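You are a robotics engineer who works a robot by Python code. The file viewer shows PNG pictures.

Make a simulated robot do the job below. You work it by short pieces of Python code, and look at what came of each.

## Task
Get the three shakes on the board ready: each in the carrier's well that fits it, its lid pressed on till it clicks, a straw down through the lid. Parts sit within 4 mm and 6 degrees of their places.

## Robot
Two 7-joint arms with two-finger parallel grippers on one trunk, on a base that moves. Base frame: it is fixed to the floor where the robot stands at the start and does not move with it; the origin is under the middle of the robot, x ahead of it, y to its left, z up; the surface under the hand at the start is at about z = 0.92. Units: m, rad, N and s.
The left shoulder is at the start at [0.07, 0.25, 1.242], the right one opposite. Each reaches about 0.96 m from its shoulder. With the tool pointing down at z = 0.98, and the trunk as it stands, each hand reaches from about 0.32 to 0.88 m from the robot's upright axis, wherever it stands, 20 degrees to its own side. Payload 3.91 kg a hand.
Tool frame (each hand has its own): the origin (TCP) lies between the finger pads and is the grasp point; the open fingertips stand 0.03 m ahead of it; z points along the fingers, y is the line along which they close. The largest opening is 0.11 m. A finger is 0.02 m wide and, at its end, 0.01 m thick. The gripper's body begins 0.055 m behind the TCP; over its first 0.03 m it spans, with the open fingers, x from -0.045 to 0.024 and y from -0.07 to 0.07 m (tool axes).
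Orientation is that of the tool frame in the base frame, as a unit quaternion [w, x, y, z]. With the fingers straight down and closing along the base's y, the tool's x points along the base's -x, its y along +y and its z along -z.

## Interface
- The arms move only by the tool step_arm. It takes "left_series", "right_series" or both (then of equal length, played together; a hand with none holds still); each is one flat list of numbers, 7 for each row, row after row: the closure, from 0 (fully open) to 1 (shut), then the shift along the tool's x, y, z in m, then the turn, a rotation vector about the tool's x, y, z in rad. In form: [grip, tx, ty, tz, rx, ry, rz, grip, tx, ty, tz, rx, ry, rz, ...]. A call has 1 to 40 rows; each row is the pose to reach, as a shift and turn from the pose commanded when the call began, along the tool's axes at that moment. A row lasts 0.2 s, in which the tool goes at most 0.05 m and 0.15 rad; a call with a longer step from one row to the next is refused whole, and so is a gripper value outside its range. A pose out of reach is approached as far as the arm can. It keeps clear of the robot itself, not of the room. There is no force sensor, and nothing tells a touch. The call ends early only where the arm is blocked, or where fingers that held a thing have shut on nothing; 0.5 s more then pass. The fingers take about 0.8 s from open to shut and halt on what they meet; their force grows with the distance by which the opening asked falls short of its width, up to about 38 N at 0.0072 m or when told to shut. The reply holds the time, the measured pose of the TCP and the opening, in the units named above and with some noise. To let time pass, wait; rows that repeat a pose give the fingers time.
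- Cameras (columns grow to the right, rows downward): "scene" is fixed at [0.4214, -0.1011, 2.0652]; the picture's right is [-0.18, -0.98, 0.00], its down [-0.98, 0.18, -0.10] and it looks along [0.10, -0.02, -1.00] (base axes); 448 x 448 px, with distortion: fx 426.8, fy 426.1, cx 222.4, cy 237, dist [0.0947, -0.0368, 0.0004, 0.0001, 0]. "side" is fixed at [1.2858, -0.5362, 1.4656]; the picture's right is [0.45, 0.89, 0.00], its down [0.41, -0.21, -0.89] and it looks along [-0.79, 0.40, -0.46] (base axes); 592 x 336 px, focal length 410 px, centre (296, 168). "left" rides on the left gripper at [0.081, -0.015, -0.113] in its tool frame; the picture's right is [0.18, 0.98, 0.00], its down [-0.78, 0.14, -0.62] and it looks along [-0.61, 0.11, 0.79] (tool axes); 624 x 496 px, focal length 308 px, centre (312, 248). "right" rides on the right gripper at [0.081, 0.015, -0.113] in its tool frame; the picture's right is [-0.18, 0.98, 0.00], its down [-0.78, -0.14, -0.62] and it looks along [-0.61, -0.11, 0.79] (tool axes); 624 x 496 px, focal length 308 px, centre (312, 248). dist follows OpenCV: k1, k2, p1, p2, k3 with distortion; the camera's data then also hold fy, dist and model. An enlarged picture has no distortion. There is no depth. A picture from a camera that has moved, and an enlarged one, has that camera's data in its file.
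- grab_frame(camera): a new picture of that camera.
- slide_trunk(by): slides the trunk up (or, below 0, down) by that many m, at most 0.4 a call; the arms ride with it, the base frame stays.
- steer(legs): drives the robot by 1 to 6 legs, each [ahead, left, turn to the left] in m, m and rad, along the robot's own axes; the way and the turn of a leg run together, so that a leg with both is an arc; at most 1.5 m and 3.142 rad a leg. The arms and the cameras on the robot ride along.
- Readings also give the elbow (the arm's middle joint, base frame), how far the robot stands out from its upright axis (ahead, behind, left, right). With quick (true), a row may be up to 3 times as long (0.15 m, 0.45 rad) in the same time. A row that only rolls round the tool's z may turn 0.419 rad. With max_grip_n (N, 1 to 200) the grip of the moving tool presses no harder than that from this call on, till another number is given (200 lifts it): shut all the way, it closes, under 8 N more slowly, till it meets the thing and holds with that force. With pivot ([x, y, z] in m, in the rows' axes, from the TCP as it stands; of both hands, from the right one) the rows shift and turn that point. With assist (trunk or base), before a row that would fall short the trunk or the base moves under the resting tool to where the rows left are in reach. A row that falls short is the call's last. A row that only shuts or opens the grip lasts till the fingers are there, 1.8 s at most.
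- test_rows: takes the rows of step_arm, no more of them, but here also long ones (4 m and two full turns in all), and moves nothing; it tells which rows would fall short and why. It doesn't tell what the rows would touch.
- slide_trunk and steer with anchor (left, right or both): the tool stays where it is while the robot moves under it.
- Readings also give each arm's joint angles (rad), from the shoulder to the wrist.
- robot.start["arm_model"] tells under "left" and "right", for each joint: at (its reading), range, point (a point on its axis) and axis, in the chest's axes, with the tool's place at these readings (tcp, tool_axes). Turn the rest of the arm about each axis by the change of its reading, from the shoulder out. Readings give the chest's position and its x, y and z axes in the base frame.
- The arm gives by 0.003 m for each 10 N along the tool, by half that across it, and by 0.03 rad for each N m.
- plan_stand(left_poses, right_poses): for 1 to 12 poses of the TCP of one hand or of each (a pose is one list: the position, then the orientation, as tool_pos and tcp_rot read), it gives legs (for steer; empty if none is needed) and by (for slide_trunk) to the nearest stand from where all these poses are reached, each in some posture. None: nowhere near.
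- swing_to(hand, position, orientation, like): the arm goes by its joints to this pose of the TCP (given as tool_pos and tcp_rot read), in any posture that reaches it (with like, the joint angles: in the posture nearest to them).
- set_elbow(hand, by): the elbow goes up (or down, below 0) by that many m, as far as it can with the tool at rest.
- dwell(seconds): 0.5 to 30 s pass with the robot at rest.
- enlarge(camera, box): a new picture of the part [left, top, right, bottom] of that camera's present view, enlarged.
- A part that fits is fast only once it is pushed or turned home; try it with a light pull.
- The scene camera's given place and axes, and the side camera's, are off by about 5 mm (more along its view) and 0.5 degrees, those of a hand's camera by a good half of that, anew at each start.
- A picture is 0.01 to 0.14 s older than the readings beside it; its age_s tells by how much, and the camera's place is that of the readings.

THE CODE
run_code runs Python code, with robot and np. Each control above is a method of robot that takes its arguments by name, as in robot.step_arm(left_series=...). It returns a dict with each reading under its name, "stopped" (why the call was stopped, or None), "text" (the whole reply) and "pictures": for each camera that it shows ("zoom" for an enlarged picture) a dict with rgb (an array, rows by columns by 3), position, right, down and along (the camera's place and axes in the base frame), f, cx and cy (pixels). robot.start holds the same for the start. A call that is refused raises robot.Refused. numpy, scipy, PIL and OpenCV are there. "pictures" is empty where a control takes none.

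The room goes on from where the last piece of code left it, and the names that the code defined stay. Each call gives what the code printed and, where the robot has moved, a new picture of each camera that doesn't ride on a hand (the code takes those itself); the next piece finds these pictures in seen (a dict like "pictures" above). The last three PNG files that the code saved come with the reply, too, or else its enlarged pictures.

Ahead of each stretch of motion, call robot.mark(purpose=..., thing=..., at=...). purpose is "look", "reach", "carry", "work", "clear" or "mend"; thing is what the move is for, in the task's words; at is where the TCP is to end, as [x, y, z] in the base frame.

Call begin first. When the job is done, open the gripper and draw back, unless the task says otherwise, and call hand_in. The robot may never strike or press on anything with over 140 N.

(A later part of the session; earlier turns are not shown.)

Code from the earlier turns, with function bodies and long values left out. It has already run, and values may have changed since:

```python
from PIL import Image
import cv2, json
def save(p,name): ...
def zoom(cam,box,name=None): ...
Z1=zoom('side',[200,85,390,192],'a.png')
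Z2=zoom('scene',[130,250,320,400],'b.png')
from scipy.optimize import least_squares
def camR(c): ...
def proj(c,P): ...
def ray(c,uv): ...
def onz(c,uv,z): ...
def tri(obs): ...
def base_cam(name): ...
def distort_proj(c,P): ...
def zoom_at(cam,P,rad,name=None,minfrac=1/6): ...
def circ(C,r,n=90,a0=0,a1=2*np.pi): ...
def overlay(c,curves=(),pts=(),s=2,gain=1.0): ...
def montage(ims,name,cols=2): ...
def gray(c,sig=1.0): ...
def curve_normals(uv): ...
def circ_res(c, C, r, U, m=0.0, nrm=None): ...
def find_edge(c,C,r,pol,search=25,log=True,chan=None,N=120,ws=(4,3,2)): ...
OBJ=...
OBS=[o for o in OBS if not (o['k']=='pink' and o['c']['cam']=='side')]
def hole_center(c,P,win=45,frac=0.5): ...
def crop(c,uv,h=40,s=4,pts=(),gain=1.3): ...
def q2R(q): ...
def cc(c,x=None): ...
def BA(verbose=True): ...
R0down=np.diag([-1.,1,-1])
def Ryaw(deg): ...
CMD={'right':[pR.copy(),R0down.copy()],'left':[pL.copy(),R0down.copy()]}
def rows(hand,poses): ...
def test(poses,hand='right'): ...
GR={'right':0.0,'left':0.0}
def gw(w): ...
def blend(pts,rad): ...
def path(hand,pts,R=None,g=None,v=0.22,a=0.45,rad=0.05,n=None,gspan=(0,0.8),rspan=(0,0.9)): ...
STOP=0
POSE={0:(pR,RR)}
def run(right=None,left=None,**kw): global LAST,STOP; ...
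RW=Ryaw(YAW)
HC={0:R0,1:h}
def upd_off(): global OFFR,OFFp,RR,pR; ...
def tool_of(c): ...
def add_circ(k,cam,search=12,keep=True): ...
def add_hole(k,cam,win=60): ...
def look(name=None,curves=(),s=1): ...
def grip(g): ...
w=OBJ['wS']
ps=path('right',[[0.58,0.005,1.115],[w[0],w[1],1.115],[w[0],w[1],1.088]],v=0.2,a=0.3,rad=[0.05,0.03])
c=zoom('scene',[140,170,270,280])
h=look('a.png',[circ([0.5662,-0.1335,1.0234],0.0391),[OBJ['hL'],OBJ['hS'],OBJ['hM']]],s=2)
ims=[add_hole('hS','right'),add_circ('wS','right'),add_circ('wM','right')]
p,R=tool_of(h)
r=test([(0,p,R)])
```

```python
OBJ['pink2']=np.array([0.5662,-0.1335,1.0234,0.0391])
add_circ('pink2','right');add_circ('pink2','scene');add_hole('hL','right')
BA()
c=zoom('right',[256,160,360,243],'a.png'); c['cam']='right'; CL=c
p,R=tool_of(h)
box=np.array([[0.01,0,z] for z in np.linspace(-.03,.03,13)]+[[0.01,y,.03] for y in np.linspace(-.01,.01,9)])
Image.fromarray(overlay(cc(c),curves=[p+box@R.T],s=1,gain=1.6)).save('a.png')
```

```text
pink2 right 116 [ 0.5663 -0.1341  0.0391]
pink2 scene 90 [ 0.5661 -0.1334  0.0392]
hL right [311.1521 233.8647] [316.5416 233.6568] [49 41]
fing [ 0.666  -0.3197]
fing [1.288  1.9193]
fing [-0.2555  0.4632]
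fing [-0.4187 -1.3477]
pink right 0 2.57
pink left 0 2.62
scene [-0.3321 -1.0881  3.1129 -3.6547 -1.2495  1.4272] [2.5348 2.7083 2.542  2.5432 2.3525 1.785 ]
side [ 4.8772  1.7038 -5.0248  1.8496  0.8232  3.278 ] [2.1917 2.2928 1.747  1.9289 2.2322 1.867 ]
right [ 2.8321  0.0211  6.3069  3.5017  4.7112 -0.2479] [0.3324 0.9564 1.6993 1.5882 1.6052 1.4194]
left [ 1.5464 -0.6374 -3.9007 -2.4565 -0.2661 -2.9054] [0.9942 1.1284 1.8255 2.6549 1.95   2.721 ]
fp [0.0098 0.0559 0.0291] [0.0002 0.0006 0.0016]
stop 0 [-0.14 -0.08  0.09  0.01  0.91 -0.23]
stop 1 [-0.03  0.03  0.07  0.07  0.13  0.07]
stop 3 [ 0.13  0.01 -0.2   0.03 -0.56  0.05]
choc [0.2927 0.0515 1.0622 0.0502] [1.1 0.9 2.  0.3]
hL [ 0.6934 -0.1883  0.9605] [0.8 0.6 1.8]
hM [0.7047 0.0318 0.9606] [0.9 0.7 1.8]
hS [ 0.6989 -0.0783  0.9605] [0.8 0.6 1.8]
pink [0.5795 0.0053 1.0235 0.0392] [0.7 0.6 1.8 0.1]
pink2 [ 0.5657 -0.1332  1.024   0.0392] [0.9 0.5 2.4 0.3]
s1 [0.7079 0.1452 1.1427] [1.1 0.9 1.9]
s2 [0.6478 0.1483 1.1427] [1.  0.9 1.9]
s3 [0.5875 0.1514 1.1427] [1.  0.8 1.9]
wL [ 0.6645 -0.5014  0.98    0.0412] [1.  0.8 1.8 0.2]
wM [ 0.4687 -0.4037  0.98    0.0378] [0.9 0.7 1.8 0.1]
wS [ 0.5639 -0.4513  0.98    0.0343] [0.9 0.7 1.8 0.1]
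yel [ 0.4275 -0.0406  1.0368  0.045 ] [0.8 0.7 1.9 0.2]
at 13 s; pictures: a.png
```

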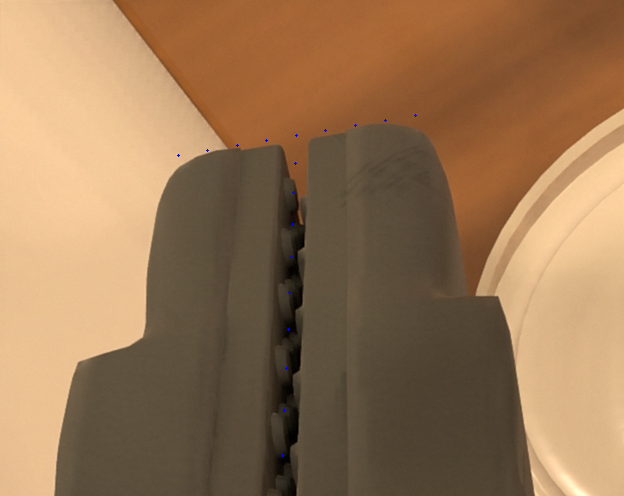

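```python
CMD['right']=[POSE[3][0].copy(),POSE[3][1].copy()]; HC.pop(3,None); upd_off()
P=np.array([0.5657,-0.1332,1.010])
robot.mark(purpose='mend',thing='small pink shake',at=P.tolist())
GR['right']=0.0
ps=path('right',[[P[0],P[1],1.11],P],R=RW,g=0.0,v=0.085,a=0.3,rad=0.05,rspan=(0,.5))
r=run(right=ps,max_grip_n=200)
h=look('a.png',[circ(OBJ['pink2'][:3],0.0391)],s=2)
```

```text
right pos [ 0.567  -0.1341  1.0106] err mm [ 1.3 -0.9  0.6] rot err mrad [-4.8 -3.   2.6] w 0.11 q [1.545, 0.627, -1.644, 1.812, -1.618, 1.489, -1.494] elbow [0.4074, -0.4676, 1.2333]
stop# 4 stopped: None clock 15.0 chest [0.0049, 0.0009, 1.2426] base [-0.0001, -0.0001, 0.0]
off [ 0.0812  0.0142 -0.1137] mean [ 0.0816  0.0144 -0.1143] tool [ 0.5673 -0.1345  1.01  ] err [ 1.6 -1.3 -0. ] [-2.5 -2.3  2.5]
at 15 s; pictures: scene, side, a.png
```

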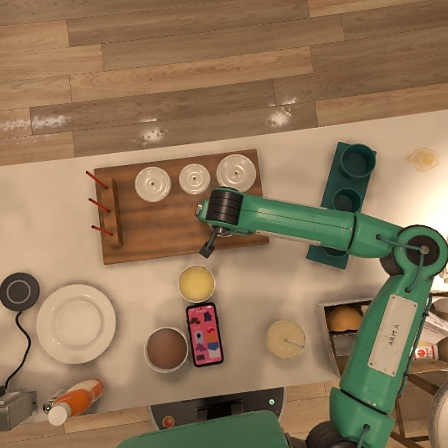

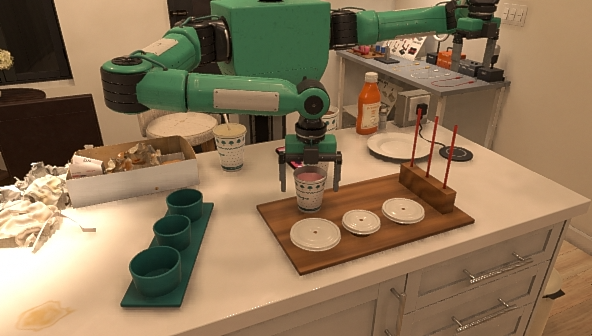

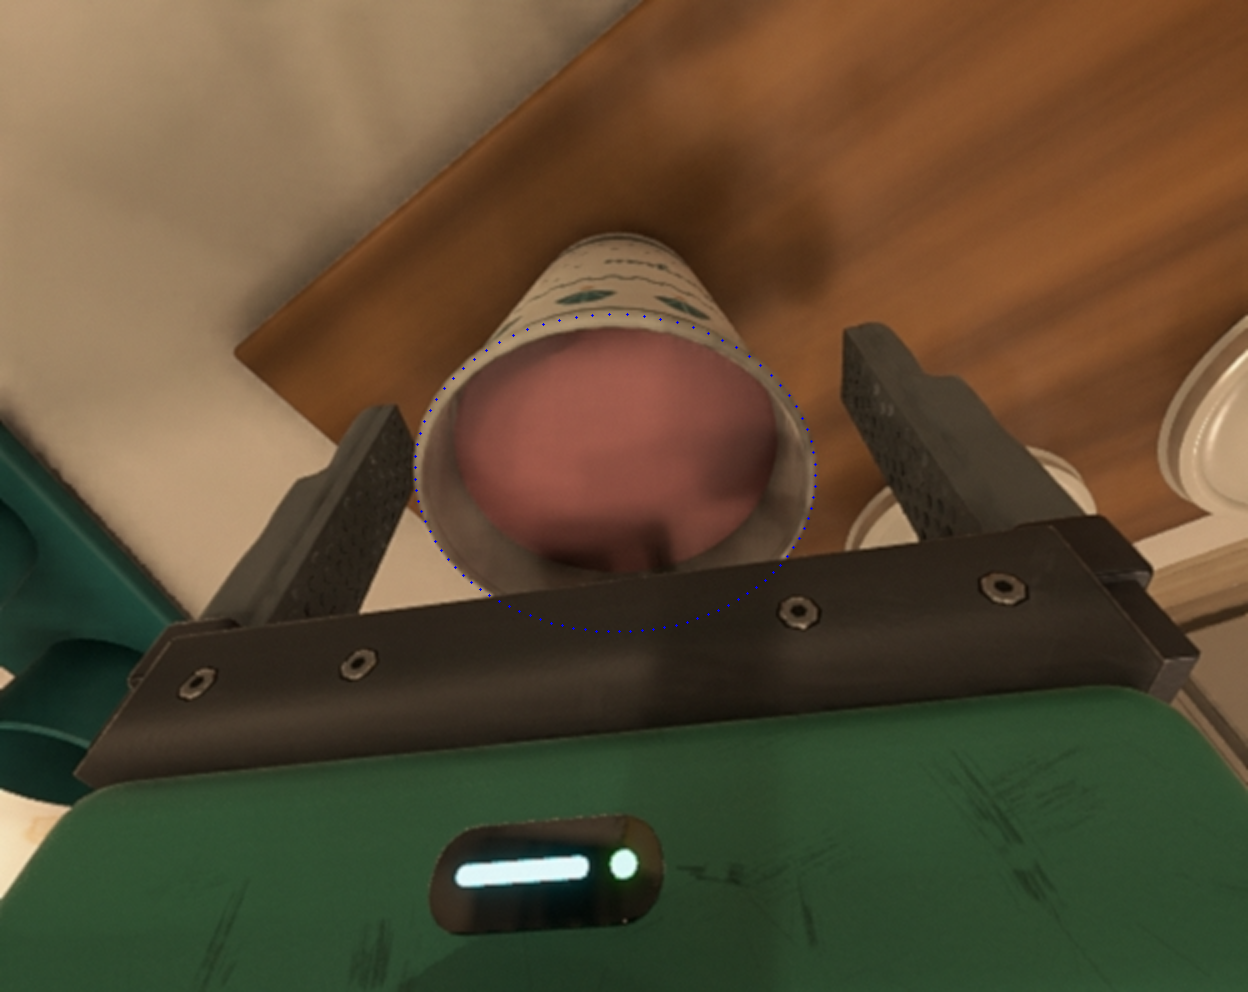

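```python
def toolcam(c):
    # hand camera picture expressed in an upright frame fixed to the tool (x=-tool x, y=tool y, z=-tool z)
    p,R=tool_of(c); R=R@R0down; d=cc(c); d['position']=R.T@(d['position']-p)
    for k in ('right','down','along'): d[k]=R.T@d[k]
    return d
def held_rim(r,z,name=None,search=15):
    p,R=tool_of(base_cam('right')); c=toolcam(zoom_at('right',p+[0,0,z],r*1.2))
    U,x=find_edge(c,[0,0,z],r,-1,search=search,ws=(6,4,3))
    f=least_squares(lambda y:circ_res(c,y[:3],r-0.0013,U,0.0013,y[3:]),[x[0],x[1],z,0,0],loss='soft_l1',x_scale=[.001]*3+[.01]*2)
    f2=least_squares(lambda y:circ_res(c,y[:3],r-0.0013,U,0.0013),[x[0],x[1],z],loss='soft_l1',x_scale=.001)
    print('rim in hand mm/mrad',np.round(f.x*1000,1),'level fit',np.round(f2.x*1000,1),len(U))
    return overlay(c,pts=[U],s=1,gain=1.5),f2.x
im0,_=held_rim(0.0392,0.0135)
CMD['right'][0]=CMD['right'][0]+np.array([0.0015,-0.001,0])
ps=[(gw(0.095),P,RW),(gw(0.083),P,RW),(1.0,P,RW)]
r=run(right=ps)
h=look()
im1,_=held_rim(0.0392,0.0135)
montage([im0,im1],'a.png')
```

```text
rim in hand mm/mrad [-2.4  0.4 13.8  2.2  2.5] level fit [-2.3  0.4 13.8] 55
right pos [ 0.5649 -0.1324  1.01  ] err mm [-0.8  0.8  0. ] rot err mrad [-2.9 -3.4  4.6] w 0.0741 q [1.545, 0.627, -1.642, 1.817, -1.618, 1.489, -1.489] elbow [0.4064, -0.4658, 1.2324]
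stop# 5 stopped: None clock 16.3 chest [0.0047, 0.0009, 1.2426] base [-0.0001, -0.0001, 0.0]
off [ 0.0815  0.0155 -0.114 ] mean [ 0.0815  0.0146 -0.1143] tool [ 0.5653 -0.1316  1.0097] err [-0.4  1.6 -0.3] [-0.7 -2.   4.6]
rim in hand mm/mrad [-0.   0.5 13.4  2.3  5.9] level fit [ 0.   0.5 13.4] 47
at 16 s; pictures: scene, side, a.png
```

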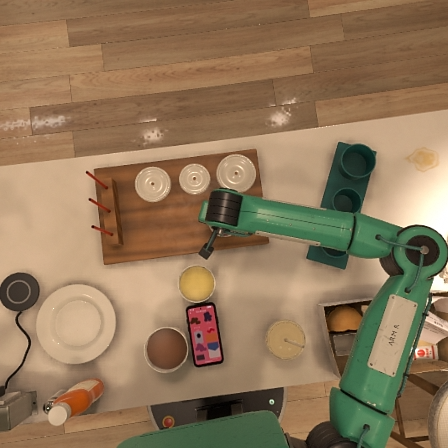

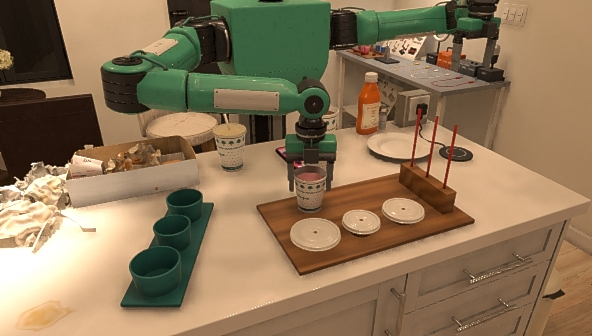

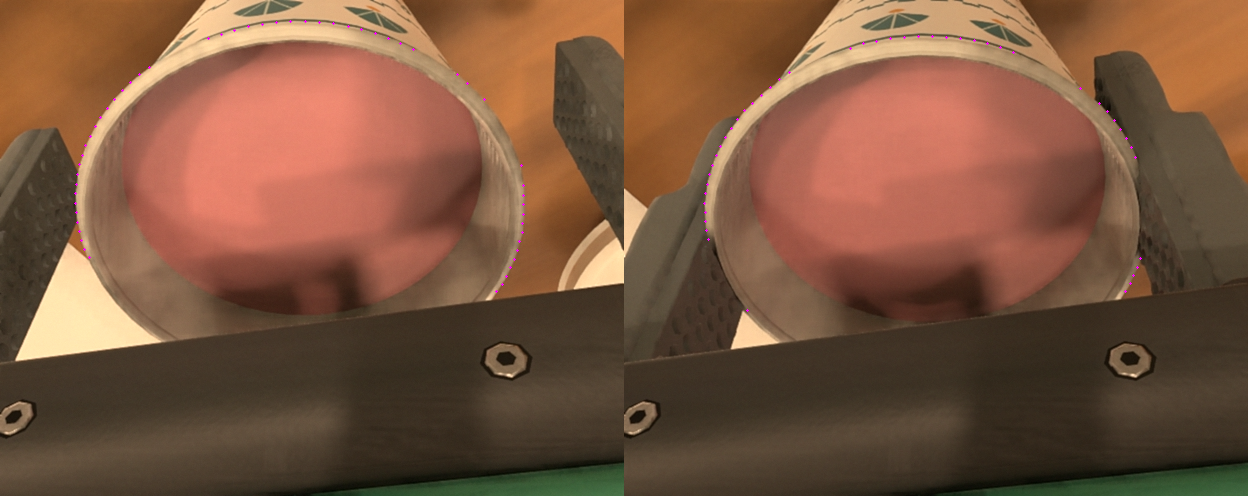

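```python
robot.mark(purpose='mend',thing='small pink shake',at=(P+[0,0,0.012]).tolist())
r=run(right=path('right',[P+[0,0,0.012]],v=0.03,a=0.1))
h=look()
im0,_=held_rim(0.0392,0.012,search=25)
r=robot.dwell(seconds=1.0); print(r['right_gripper_width'],r['right_tool_pos'],r['clock'])
im1,_=held_rim(0.0392,0.012,search=25)
c=zoom_at('side',P-[0,0,0.02],0.08)
montage([im0,im1,overlay(c,s=1,gain=1.5)],'a.png')
```

```text
right pos [ 0.5657 -0.1317  1.0216] err mm [ 0.   1.5 -0.4] rot err mrad [-0.5 -1.9  4.6] w 0.0741 q [1.559, 0.63, -1.63, 1.822, -1.602, 1.504, -1.489] elbow [0.4055, -0.4658, 1.2359]
stop# 6 stopped: None clock 17.4 chest [0.005, 0.0008, 1.2426] base [-0.0001, -0.0001, 0.0]
off [ 0.081   0.0125 -0.114 ] mean [ 0.0814  0.0143 -0.1142] tool [ 0.5653 -0.1335  1.0214] err [-0.4 -0.3 -0.6] [-1.8 -1.6  2.2]
rim in hand mm/mrad [ 0.1  0.2 13.5 -3.7 -0.2] level fit [ 0.1  0.2 13.4] 48
0.0741 [0.5658, -0.1316, 1.0215] 18.4
rim in hand mm/mrad [ 0.4 -0.2 11.5 -7.6 24.1] level fit [ 0.7 -0.3 11.6] 41
at 18 s; pictures: scene, side, a.png
```

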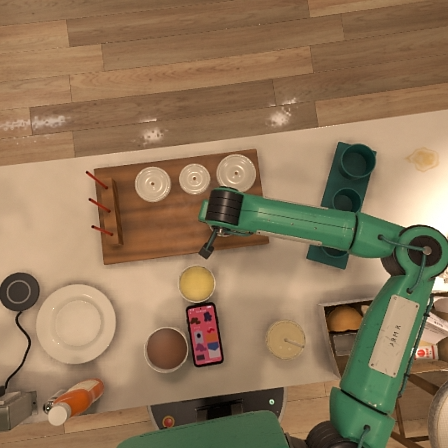

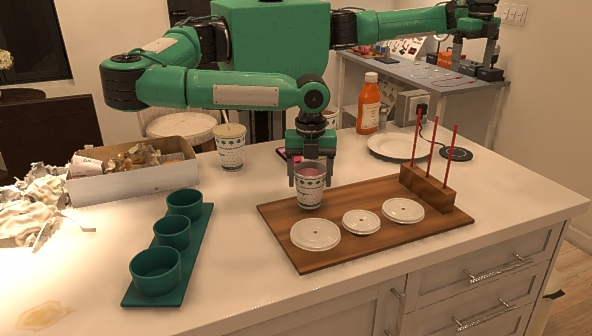

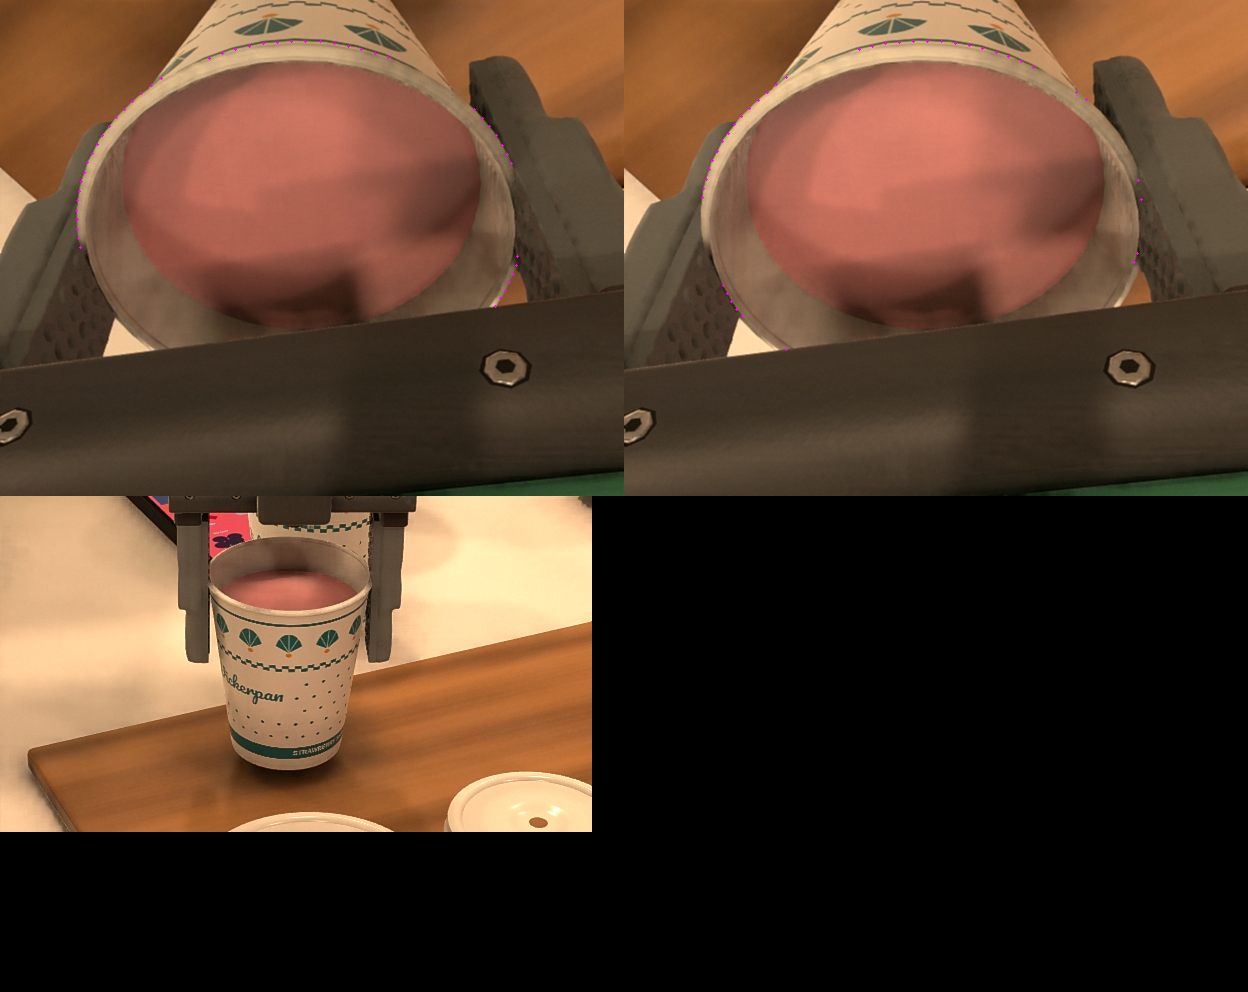

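```python
a=cv2.cvtColor(im0[:60,200:430],cv2.COLOR_RGB2GRAY).astype(np.float32);b=cv2.cvtColor(im1[:60,200:430],cv2.COLOR_RGB2GRAY).astype(np.float32)
sh=cv2.phaseCorrelate(a,b); print('print shift px',sh)
assert np.hypot(*sh[0])<1.5
w=OBJ['wS']
robot.mark(purpose='carry',thing='small pink shake',at=[float(w[0]),float(w[1]),1.010])
ps=path('right',[[0.565,-0.24,1.04],[w[0],-0.365,1.082],[w[0],w[1],1.082],[w[0],w[1],1.070]],v=0.12,a=0.15,rad=[0.05,0.04,0.015])
r=run(right=ps)
h=look()
im0,_=held_rim(0.0392,0.012,search=25)
c=zoom_at('side',[w[0],w[1],1.02],0.09)
p=POSE[STOP][0]
montage([im0,overlay(cc(c),curves=[circ(w[:3],w[3],40),circ(p+[0,0,-0.079],.026,40)],s=1,gain=1.4)],'a.png')
```

```text
print shift px ((-0.03904864161418686, 0.027710564736995735), 0.9690546250343323)
right pos [ 0.5627 -0.4491  1.0695] err mm [-1.2  2.2 -0.5] rot err mrad [ 3.4 -2.9  4.6] w 0.0741 q [1.634, 1.215, -1.599, 1.738, -1.545, 1.593, -2.159] elbow [0.2292, -0.6172, 1.2514]
stop# 7 stopped: None clock 23.0 chest [0.0041, -0.0003, 1.2414] base [-0.0001, -0.0001, 0.0]
off [ 0.0799  0.0118 -0.1136] mean [ 0.0812  0.014  -0.1141] tool [ 0.5629 -0.4515  1.069 ] err [-1.  -0.3 -1. ] [ 2.7 -2.3  4. ]
rim in hand mm/mrad [ 0.9 -0.9 11.2 -1.7 10.6] level fit [ 1.  -1.  11.1] 41
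at 23 s; pictures: scene, side, a.png
```

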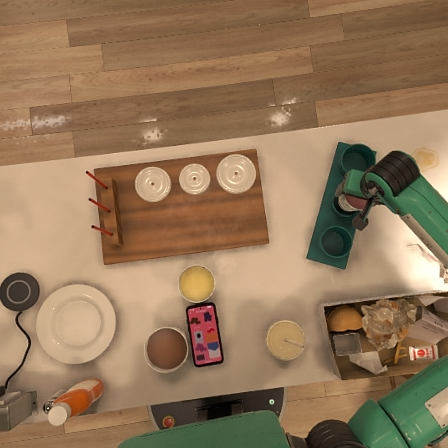

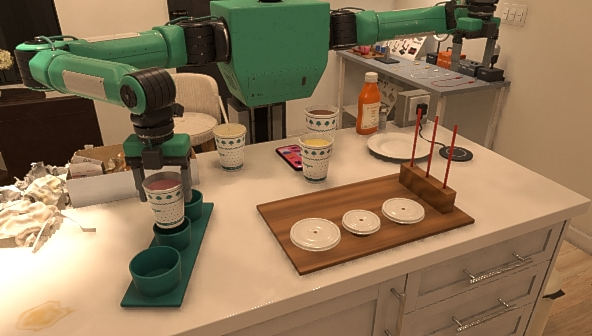

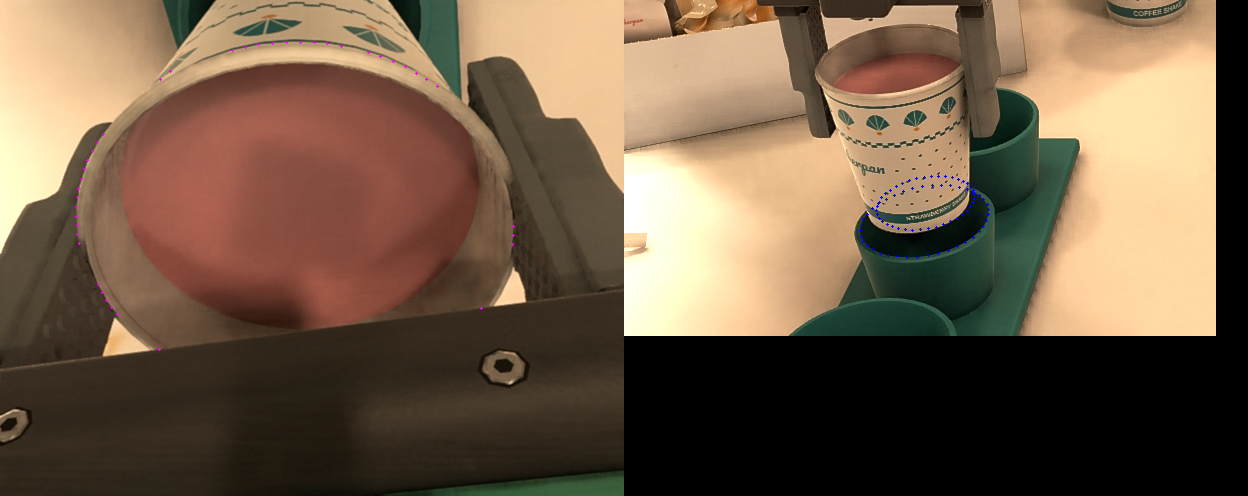

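```python
P=np.array([w[0]+0.0008,w[1]+0.0008,1.0115])
r=run(right=path('right',[P],v=0.06,a=0.12))
h=look()
im0,_=held_rim(0.0392,0.012,search=25)
c=zoom_at('side',[w[0],w[1],0.99],0.07)
montage([im0,overlay(cc(c),curves=[circ(w[:3],w[3]+0.003,40),circ([w[0],w[1],1.0235],.0392,40)],s=1,gain=1.4)],'a.png')
```

```text
right pos [ 0.5634 -0.45    1.0097] err mm [-1.3  0.5 -1.8] rot err mrad [ 1.9 -0.5  2.6] w 0.0741 q [1.536, 1.208, -1.625, 1.73, -1.599, 1.482, -2.159] elbow [0.2275, -0.617, 1.2344]
stop# 8 stopped: None clock 25.1 chest [0.0037, -0.0001, 1.2414] base [-0.0001, -0.0001, 0.0]
off [ 0.0814  0.0159 -0.1141] mean [ 0.0812  0.0142 -0.1141] tool [ 0.5641 -0.4484  1.0097] err [-0.6  2.1 -1.8] [ 1.4 -1.3  3. ]
rim in hand mm/mrad [ 0.8 -0.6 11.3 -2.3 13.2] level fit [ 1.  -0.7 11.2] 45
at 25 s; pictures: scene, side, a.png
```

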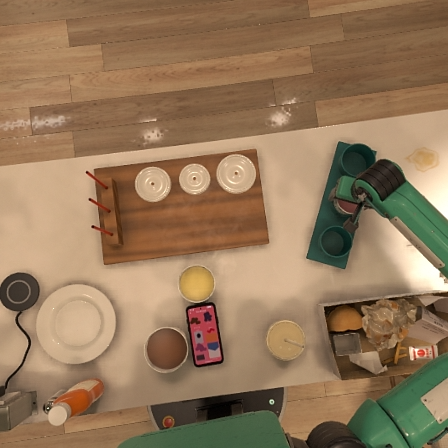

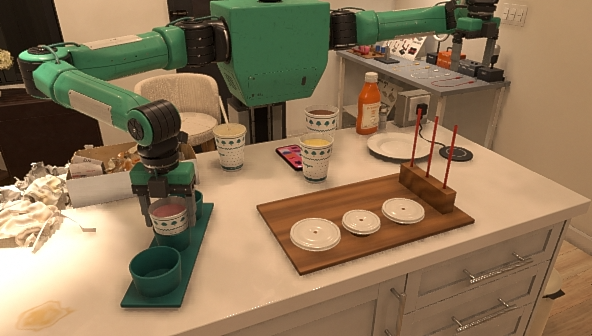

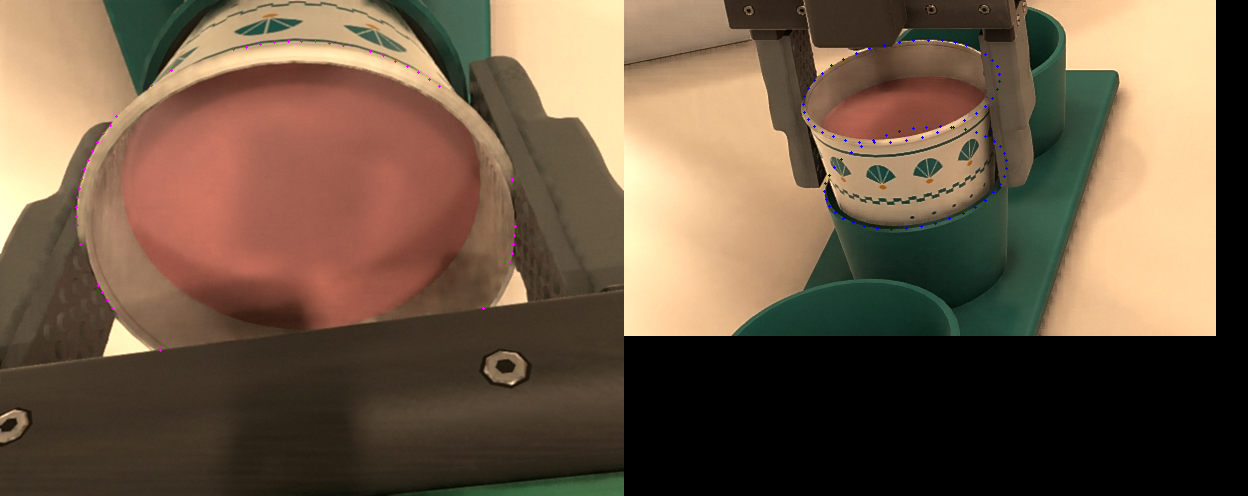

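```python
robot.mark(purpose='clear',thing='small pink shake',at=P.tolist())
r=run(right=grip(0.0))
o=OBJ['yel']; Pn=np.array([o[0],o[1],1.0245])
robot.mark(purpose='reach',thing='medium yellow shake',at=Pn.tolist())
ps=path('right',[[P[0],P[1],1.11],[Pn[0],Pn[1],1.125],Pn],v=0.22,a=0.3,rad=[0.04,0.045])
r=run(right=ps); P=Pn
h=look()
im0,x=held_rim(0.045,0.013)
OBJ['pinkW']=np.array([w[0],w[1],1.0235,0.0392])
im1=add_circ('pinkW','scene')
montage([im0,im1],'a.png')
```

```text
right pos [ 0.5636 -0.4498  1.0098] err mm [-1.1  0.7 -1.7] rot err mrad [ 1.9 -0.5  4.6] w 0.1101 q [1.536, 1.208, -1.625, 1.73, -1.597, 1.482, -2.157] elbow [0.2316, -0.6175, 1.2365]
stop# 9 stopped: None clock 25.6 chest [0.0039, -0.0001, 1.2414] base [-0.0001, -0.0001, 0.0]
right pos [ 0.4251 -0.0386  1.0245] err mm [-2.4  2.   0. ] rot err mrad [ 1.9 -0.5  4.6] w 0.1101 q [1.6, 0.457, -1.679, 2.128, -1.604, 1.475, -1.011] elbow [0.4368, -0.408, 1.2501]
stop# 10 stopped: None clock 30.2 chest [0.0038, 0.0017, 1.2425] base [-0.0001, -0.0001, 0.0]
off [ 0.0803  0.014  -0.1144] mean [ 0.0811  0.0142 -0.1141] tool [ 0.4258 -0.0391  1.0248] err [-1.8  1.4  0.3] [ 0.4 -0.3  3.7]
rim in hand mm/mrad [ 2.2  0.4 11.7  7.9 21.5] level fit [ 2.5  0.4 11.9] 21
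pinkW scene 110 [ 0.5649 -0.4515  0.0393]
at 30 s; pictures: scene, side, a.png
```

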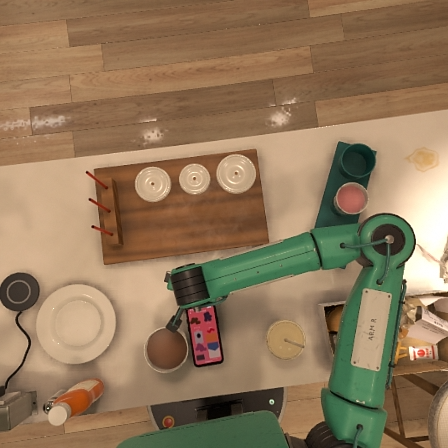

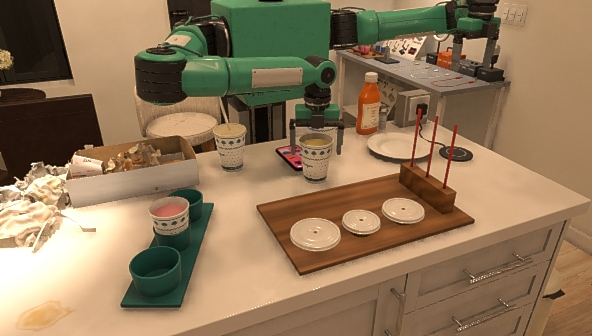

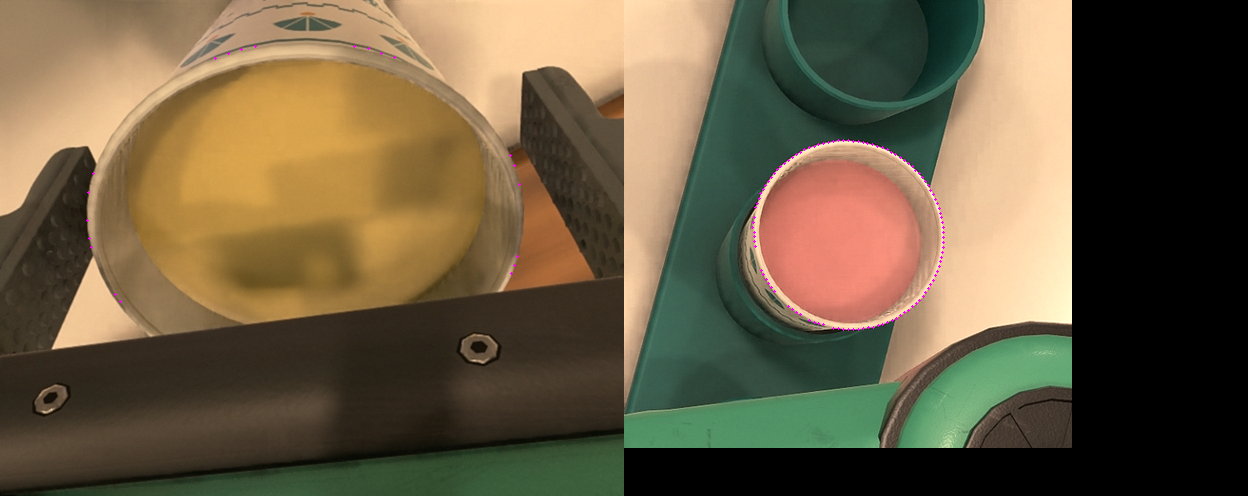

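```python
RU=RW@R0down  # upright hand frame -> base
def print_patch():
    return cv2.cvtColor(zoom('right',[220,100,400,243])['rgb'],cv2.COLOR_RGB2GRAY).astype(np.float32)
P=P+RU@np.array([0.0022,0.0003,0])
r=run(right=[(gw(0.100),P,RW),(gw(0.092),P,RW),(1.0,P,RW)])
im0,x=held_rim(0.045,0.012)
w=OBJ['wM']
robot.mark(purpose='carry',thing='medium yellow shake',at=[float(w[0]),float(w[1]),1.036])
r=run(right=path('right',[P+[0,0,0.025]],v=0.05,a=0.1))
h=look()
im1,x=held_rim(0.045,0.012)
c=zoom_at('side',P-[0,0,0.02],0.09)
montage([im0,im1,overlay(c,s=1,gain=1.4)],'a.png')
```

```text
right pos [ 0.4292 -0.0393  1.0241] err mm [-0.5  2.  -0.4] rot err mrad [0.5 1.9 4.6] w 0.086 q [1.599, 0.461, -1.679, 2.121, -1.602, 1.475, -1.021] elbow [0.437, -0.4114, 1.2507]
stop# 11 stopped: None clock 31.5 chest [0.0038, 0.0015, 1.2425] base [-0.0001, -0.0001, 0.0]
rim in hand mm/mrad [-0.3  0.3 11.3 -4.8 11.4] level fit [-0.2  0.3 11.4] 43
right pos [ 0.428  -0.0401  1.0482] err mm [-1.7  1.2 -1.3] rot err mrad [4.8 3.  2.6] w 0.086 q [1.634, 0.466, -1.639, 2.124, -1.548, 1.501, -1.026] elbow [0.4349, -0.4138, 1.2646]
stop# 12 stopped: None clock 32.8 chest [0.004, 0.0016, 1.2424] base [-0.0001, -0.0001, 0.0]
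off [ 0.0813  0.0156 -0.116 ] mean [ 0.0812  0.0143 -0.1143] tool [ 0.4285 -0.0389  1.0499] err [-1.1  2.4  0.4] [5.4 0.5 6.4]
rim in hand mm/mrad [-0.2  0.5 12.2  4.4 -7.5] level fit [-0.3  0.6 12.2] 54
at 33 s; pictures: scene, side, a.png
```

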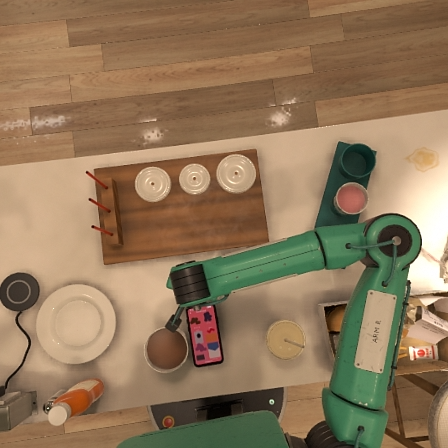

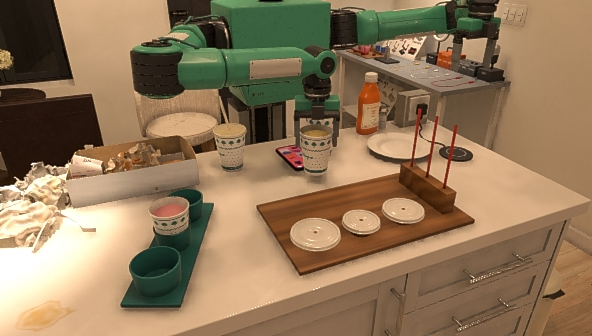

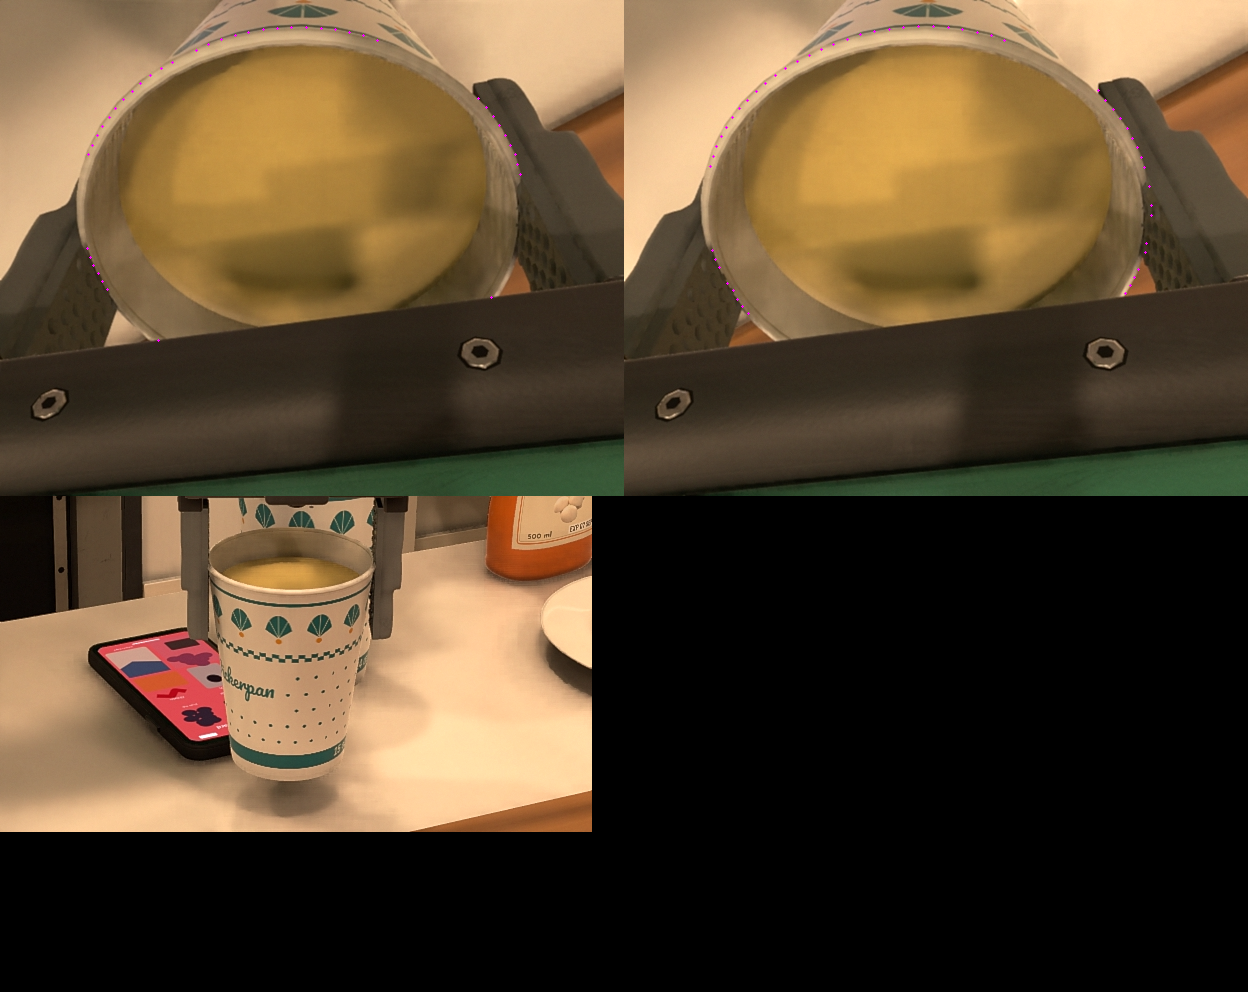

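```python
W=np.array([w[0],w[1]+0.0008])
ps=path('right',[[0.443,-0.18,1.07],[0.459,-0.315,1.108],[*W,1.108],[*W,1.095]],v=0.13,a=0.15,rad=[0.05,0.04,0.015])
r=run(right=ps)
h=look()
im0,_=held_rim(0.045,0.012)
c=zoom_at('side',[w[0],w[1],1.02],0.09); c2=zoom_at('scene',[w[0],w[1],1.0],0.09)
p=POSE[STOP][0]
montage([im0,overlay(cc(h),curves=[circ(w[:3],w[3],40)],s=1)]+[overlay(cc(c),curves=[circ(w[:3],w[3],40),circ([w[0],w[1],p[2]-0.104],.030,40)],s=1,gain=1.4) for c in (c,c2)],'a.png')
```

```text
right pos [ 0.4663 -0.4029  1.0932] err mm [-2.4  0.  -1.8] rot err mrad [6.3 0.6 2.6] w 0.086 q [1.679, 1.349, -1.574, 2.082, -1.496, 1.644, -1.946] elbow [0.1753, -0.6378, 1.2536]
stop# 13 stopped: None clock 37.6 chest [0.0043, 0.0001, 1.2428] base [-0.0001, -0.0001, 0.0]
off [ 0.0805  0.0149 -0.113 ] mean [ 0.0811  0.0144 -0.1142] tool [ 0.4671 -0.4027  1.092 ] err [-1.6  0.2 -3. ] [ 5.4 -0.6  2.6]
rim in hand mm/mrad [-0.1  0.5 11.2 -3.4  8.8] level fit [-0.   0.5 11.3] 44
at 38 s; pictures: scene, side, a.png
```

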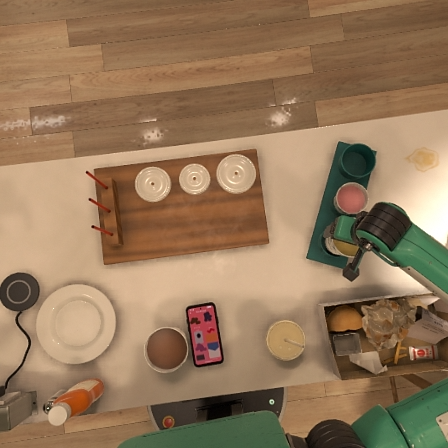

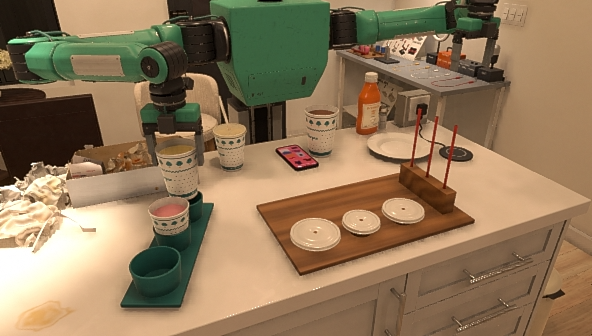

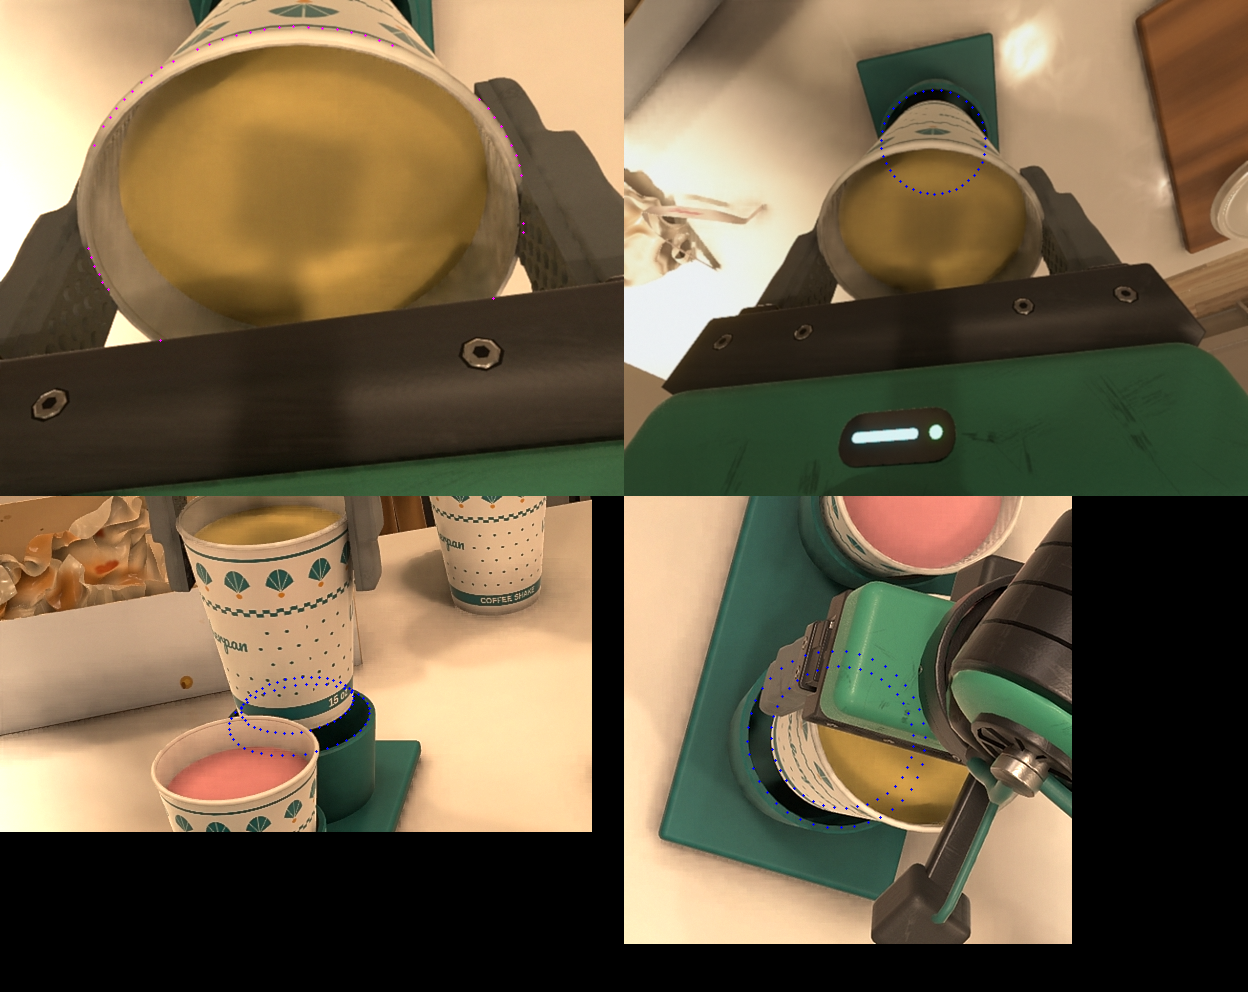

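```python
Z1['cam']='side';Z2['cam']='scene'
print('coffee straw top',tri([(cc(Z1),(59,36)),(cc(Z2),(407,277))]))
P=np.array([W[0]+0.0018,W[1]-0.0002,1.0365])
r=run(right=path('right',[P],v=0.06,a=0.12))
h=look()
im0,_=held_rim(0.045,0.012)
c=zoom_at('side',[w[0],w[1],1.01],0.08)
montage([im0,overlay(cc(c),curves=[circ(w[:3],w[3]+0.003,40),circ([w[0],w[1],1.0478],.045,40)],s=1,gain=1.4)],'a.png')
```

```text
coffee straw top (array([ 0.2556, -0.2444,  1.1349]), array([0.0004, 0.0004]))
right pos [ 0.4689 -0.403   1.0355] err mm [-1.6  0.1 -1. ] rot err mrad [2.4 1.5 2.6] w 0.086 q [1.641, 1.347, -1.689, 2.086, -1.581, 1.515, -1.944] elbow [0.1783, -0.6369, 1.2459]
stop# 14 stopped: None clock 39.6 chest [0.0034, -0.0005, 1.2413] base [-0.0001, -0.0001, 0.0]
off [ 0.0822  0.0139 -0.1143] mean [ 0.0812  0.0143 -0.1142] tool [ 0.4678 -0.403   1.0356] err [-2.6  0.1 -0.9] [2.3 2.  1.5]
rim in hand mm/mrad [-0.6  0.3 11.7 -0.6 21.6] level fit [-0.4  0.3 11.6] 38
at 40 s; pictures: scene, side, a.png
```

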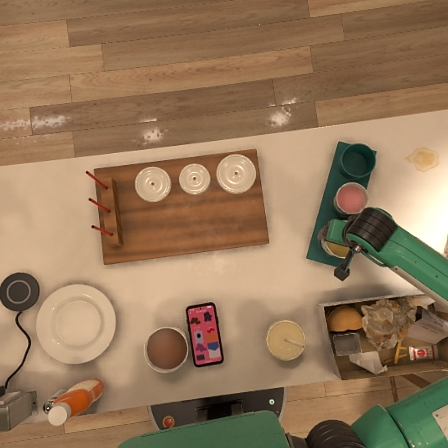

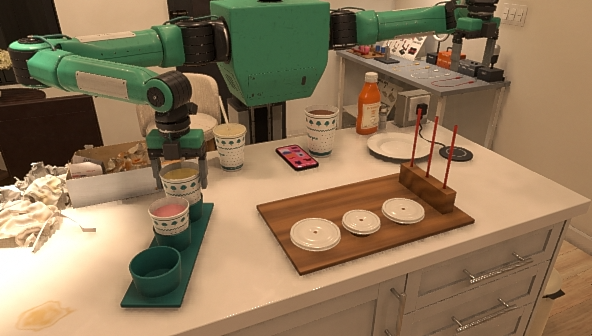

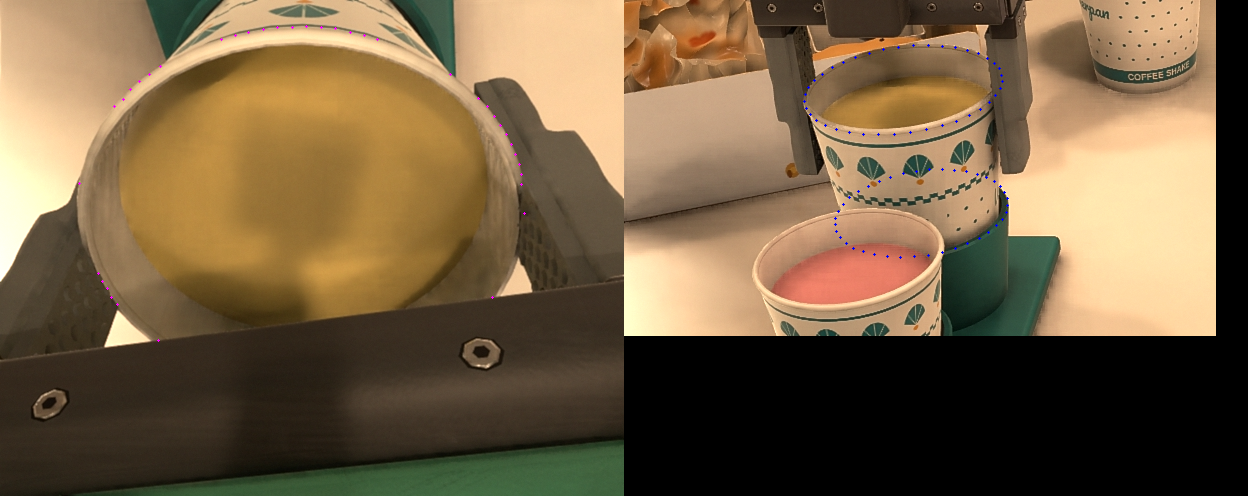

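```python
robot.mark(purpose='clear',thing='medium yellow shake',at=P.tolist())
r=run(right=grip(0.0))
CMD['right'][0]=CMD['right'][0]+np.array([-0.0015,0.0007,0]); P=CMD['right'][0].copy()
o=OBJ['choc']; Pn=np.array([o[0],o[1],1.105])
robot.mark(purpose='reach',thing='large brown shake',at=[float(o[0]),float(o[1]),1.05])
ps=path('right',[[P[0],P[1],1.135],[Pn[0],Pn[1],1.14],Pn],v=0.22,a=0.3,rad=[0.04,0.04])
t=robot.test_rows(right_series=rows('right',ps))['text']; print(t); assert t.startswith('every')
r=run(right=ps); P=Pn
h=look()
im0,x=held_rim(0.0502,-0.043)
OBJ['yelW']=np.array([w[0],w[1],1.0478,0.045])
im1=add_circ('yelW','scene')
montage([im0,im1],'a.png')
```

```text
right pos [ 0.4681 -0.4016  1.0357] err mm [-2.4  1.5 -0.8] rot err mrad [ 1.  -4.4  4.6] w 0.1098 q [1.639, 1.347, -1.691, 2.089, -1.59, 1.511, -1.941] elbow [0.1783, -0.6369, 1.2459]
stop# 15 stopped: None clock 40.4 chest [0.0033, -0.0002, 1.2412] base [-0.0001, -0.0001, 0.0]
every row is in reach
right pos [0.2938 0.0512 1.1042] err mm [ 1.1 -0.3 -0.8] rot err mrad [ 1.  -4.4  2.6] w 0.1098 q [1.834, 0.117, -1.588, 2.232, -1.361, 1.424, -0.583] elbow [0.4546, -0.2772, 1.3465]
stop# 16 stopped: None clock 45.0 chest [0.0034, 0.0028, 1.243] base [-0.0001, -0.0001, 0.0]
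off [ 0.0814  0.015  -0.1148] mean [ 0.0812  0.0144 -0.1142] tool [0.294  0.0518 1.1048] err [ 1.3  0.3 -0.2] [-1.4 -3.8  3.3]
rim in hand mm/mrad [  1.    1.  -44.8 -11.4  10.3] level fit [  1.2   0.9 -45.1] 60
yelW scene 56 [ 0.4691 -0.4037  0.0448]
at 45 s; pictures: scene, side, a.png
```

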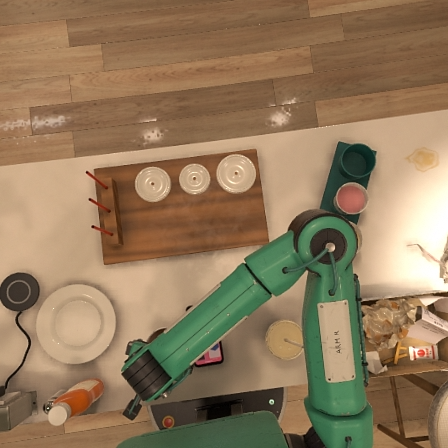

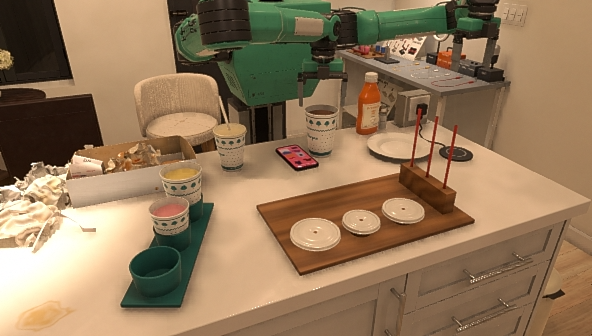

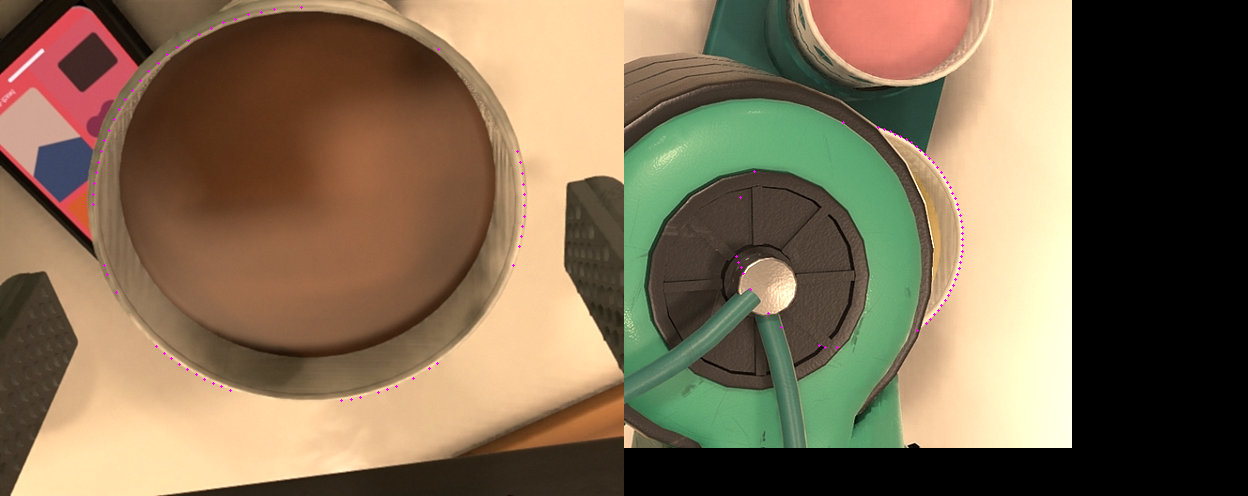

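```python
OBS.pop()
P=P+np.array([-0.0005,0,-0.056])
r=run(right=path('right',[P],v=0.08,a=0.2))
h=look()
p,R=tool_of(h)
c=toolcam(zoom_at('right',p+[0,0,0.013],0.06))
Image.fromarray(overlay(c,curves=[circ([0,0,0.0135],0.0502)],s=2,gain=1.3)).save('a.png')
```

```text
right pos [0.2925 0.0511 1.0488] err mm [ 0.3 -0.4 -0.2] rot err mrad [ 1.  -4.4  4.6] w 0.1098 q [1.752, 0.094, -1.705, 2.248, -1.508, 1.37, -0.546] elbow [0.4656, -0.268, 1.3121]
stop# 17 stopped: None clock 46.5 chest [0.0035, 0.0029, 1.243] base [-0.0001, -0.0001, 0.0]
off [ 0.0814  0.0156 -0.1141] mean [ 0.0812  0.0145 -0.1142] tool [0.2928 0.0522 1.0486] err [ 0.7  0.6 -0.4] [-0.8 -3.4  4.2]
at 47 s; pictures: scene, side, a.png
```

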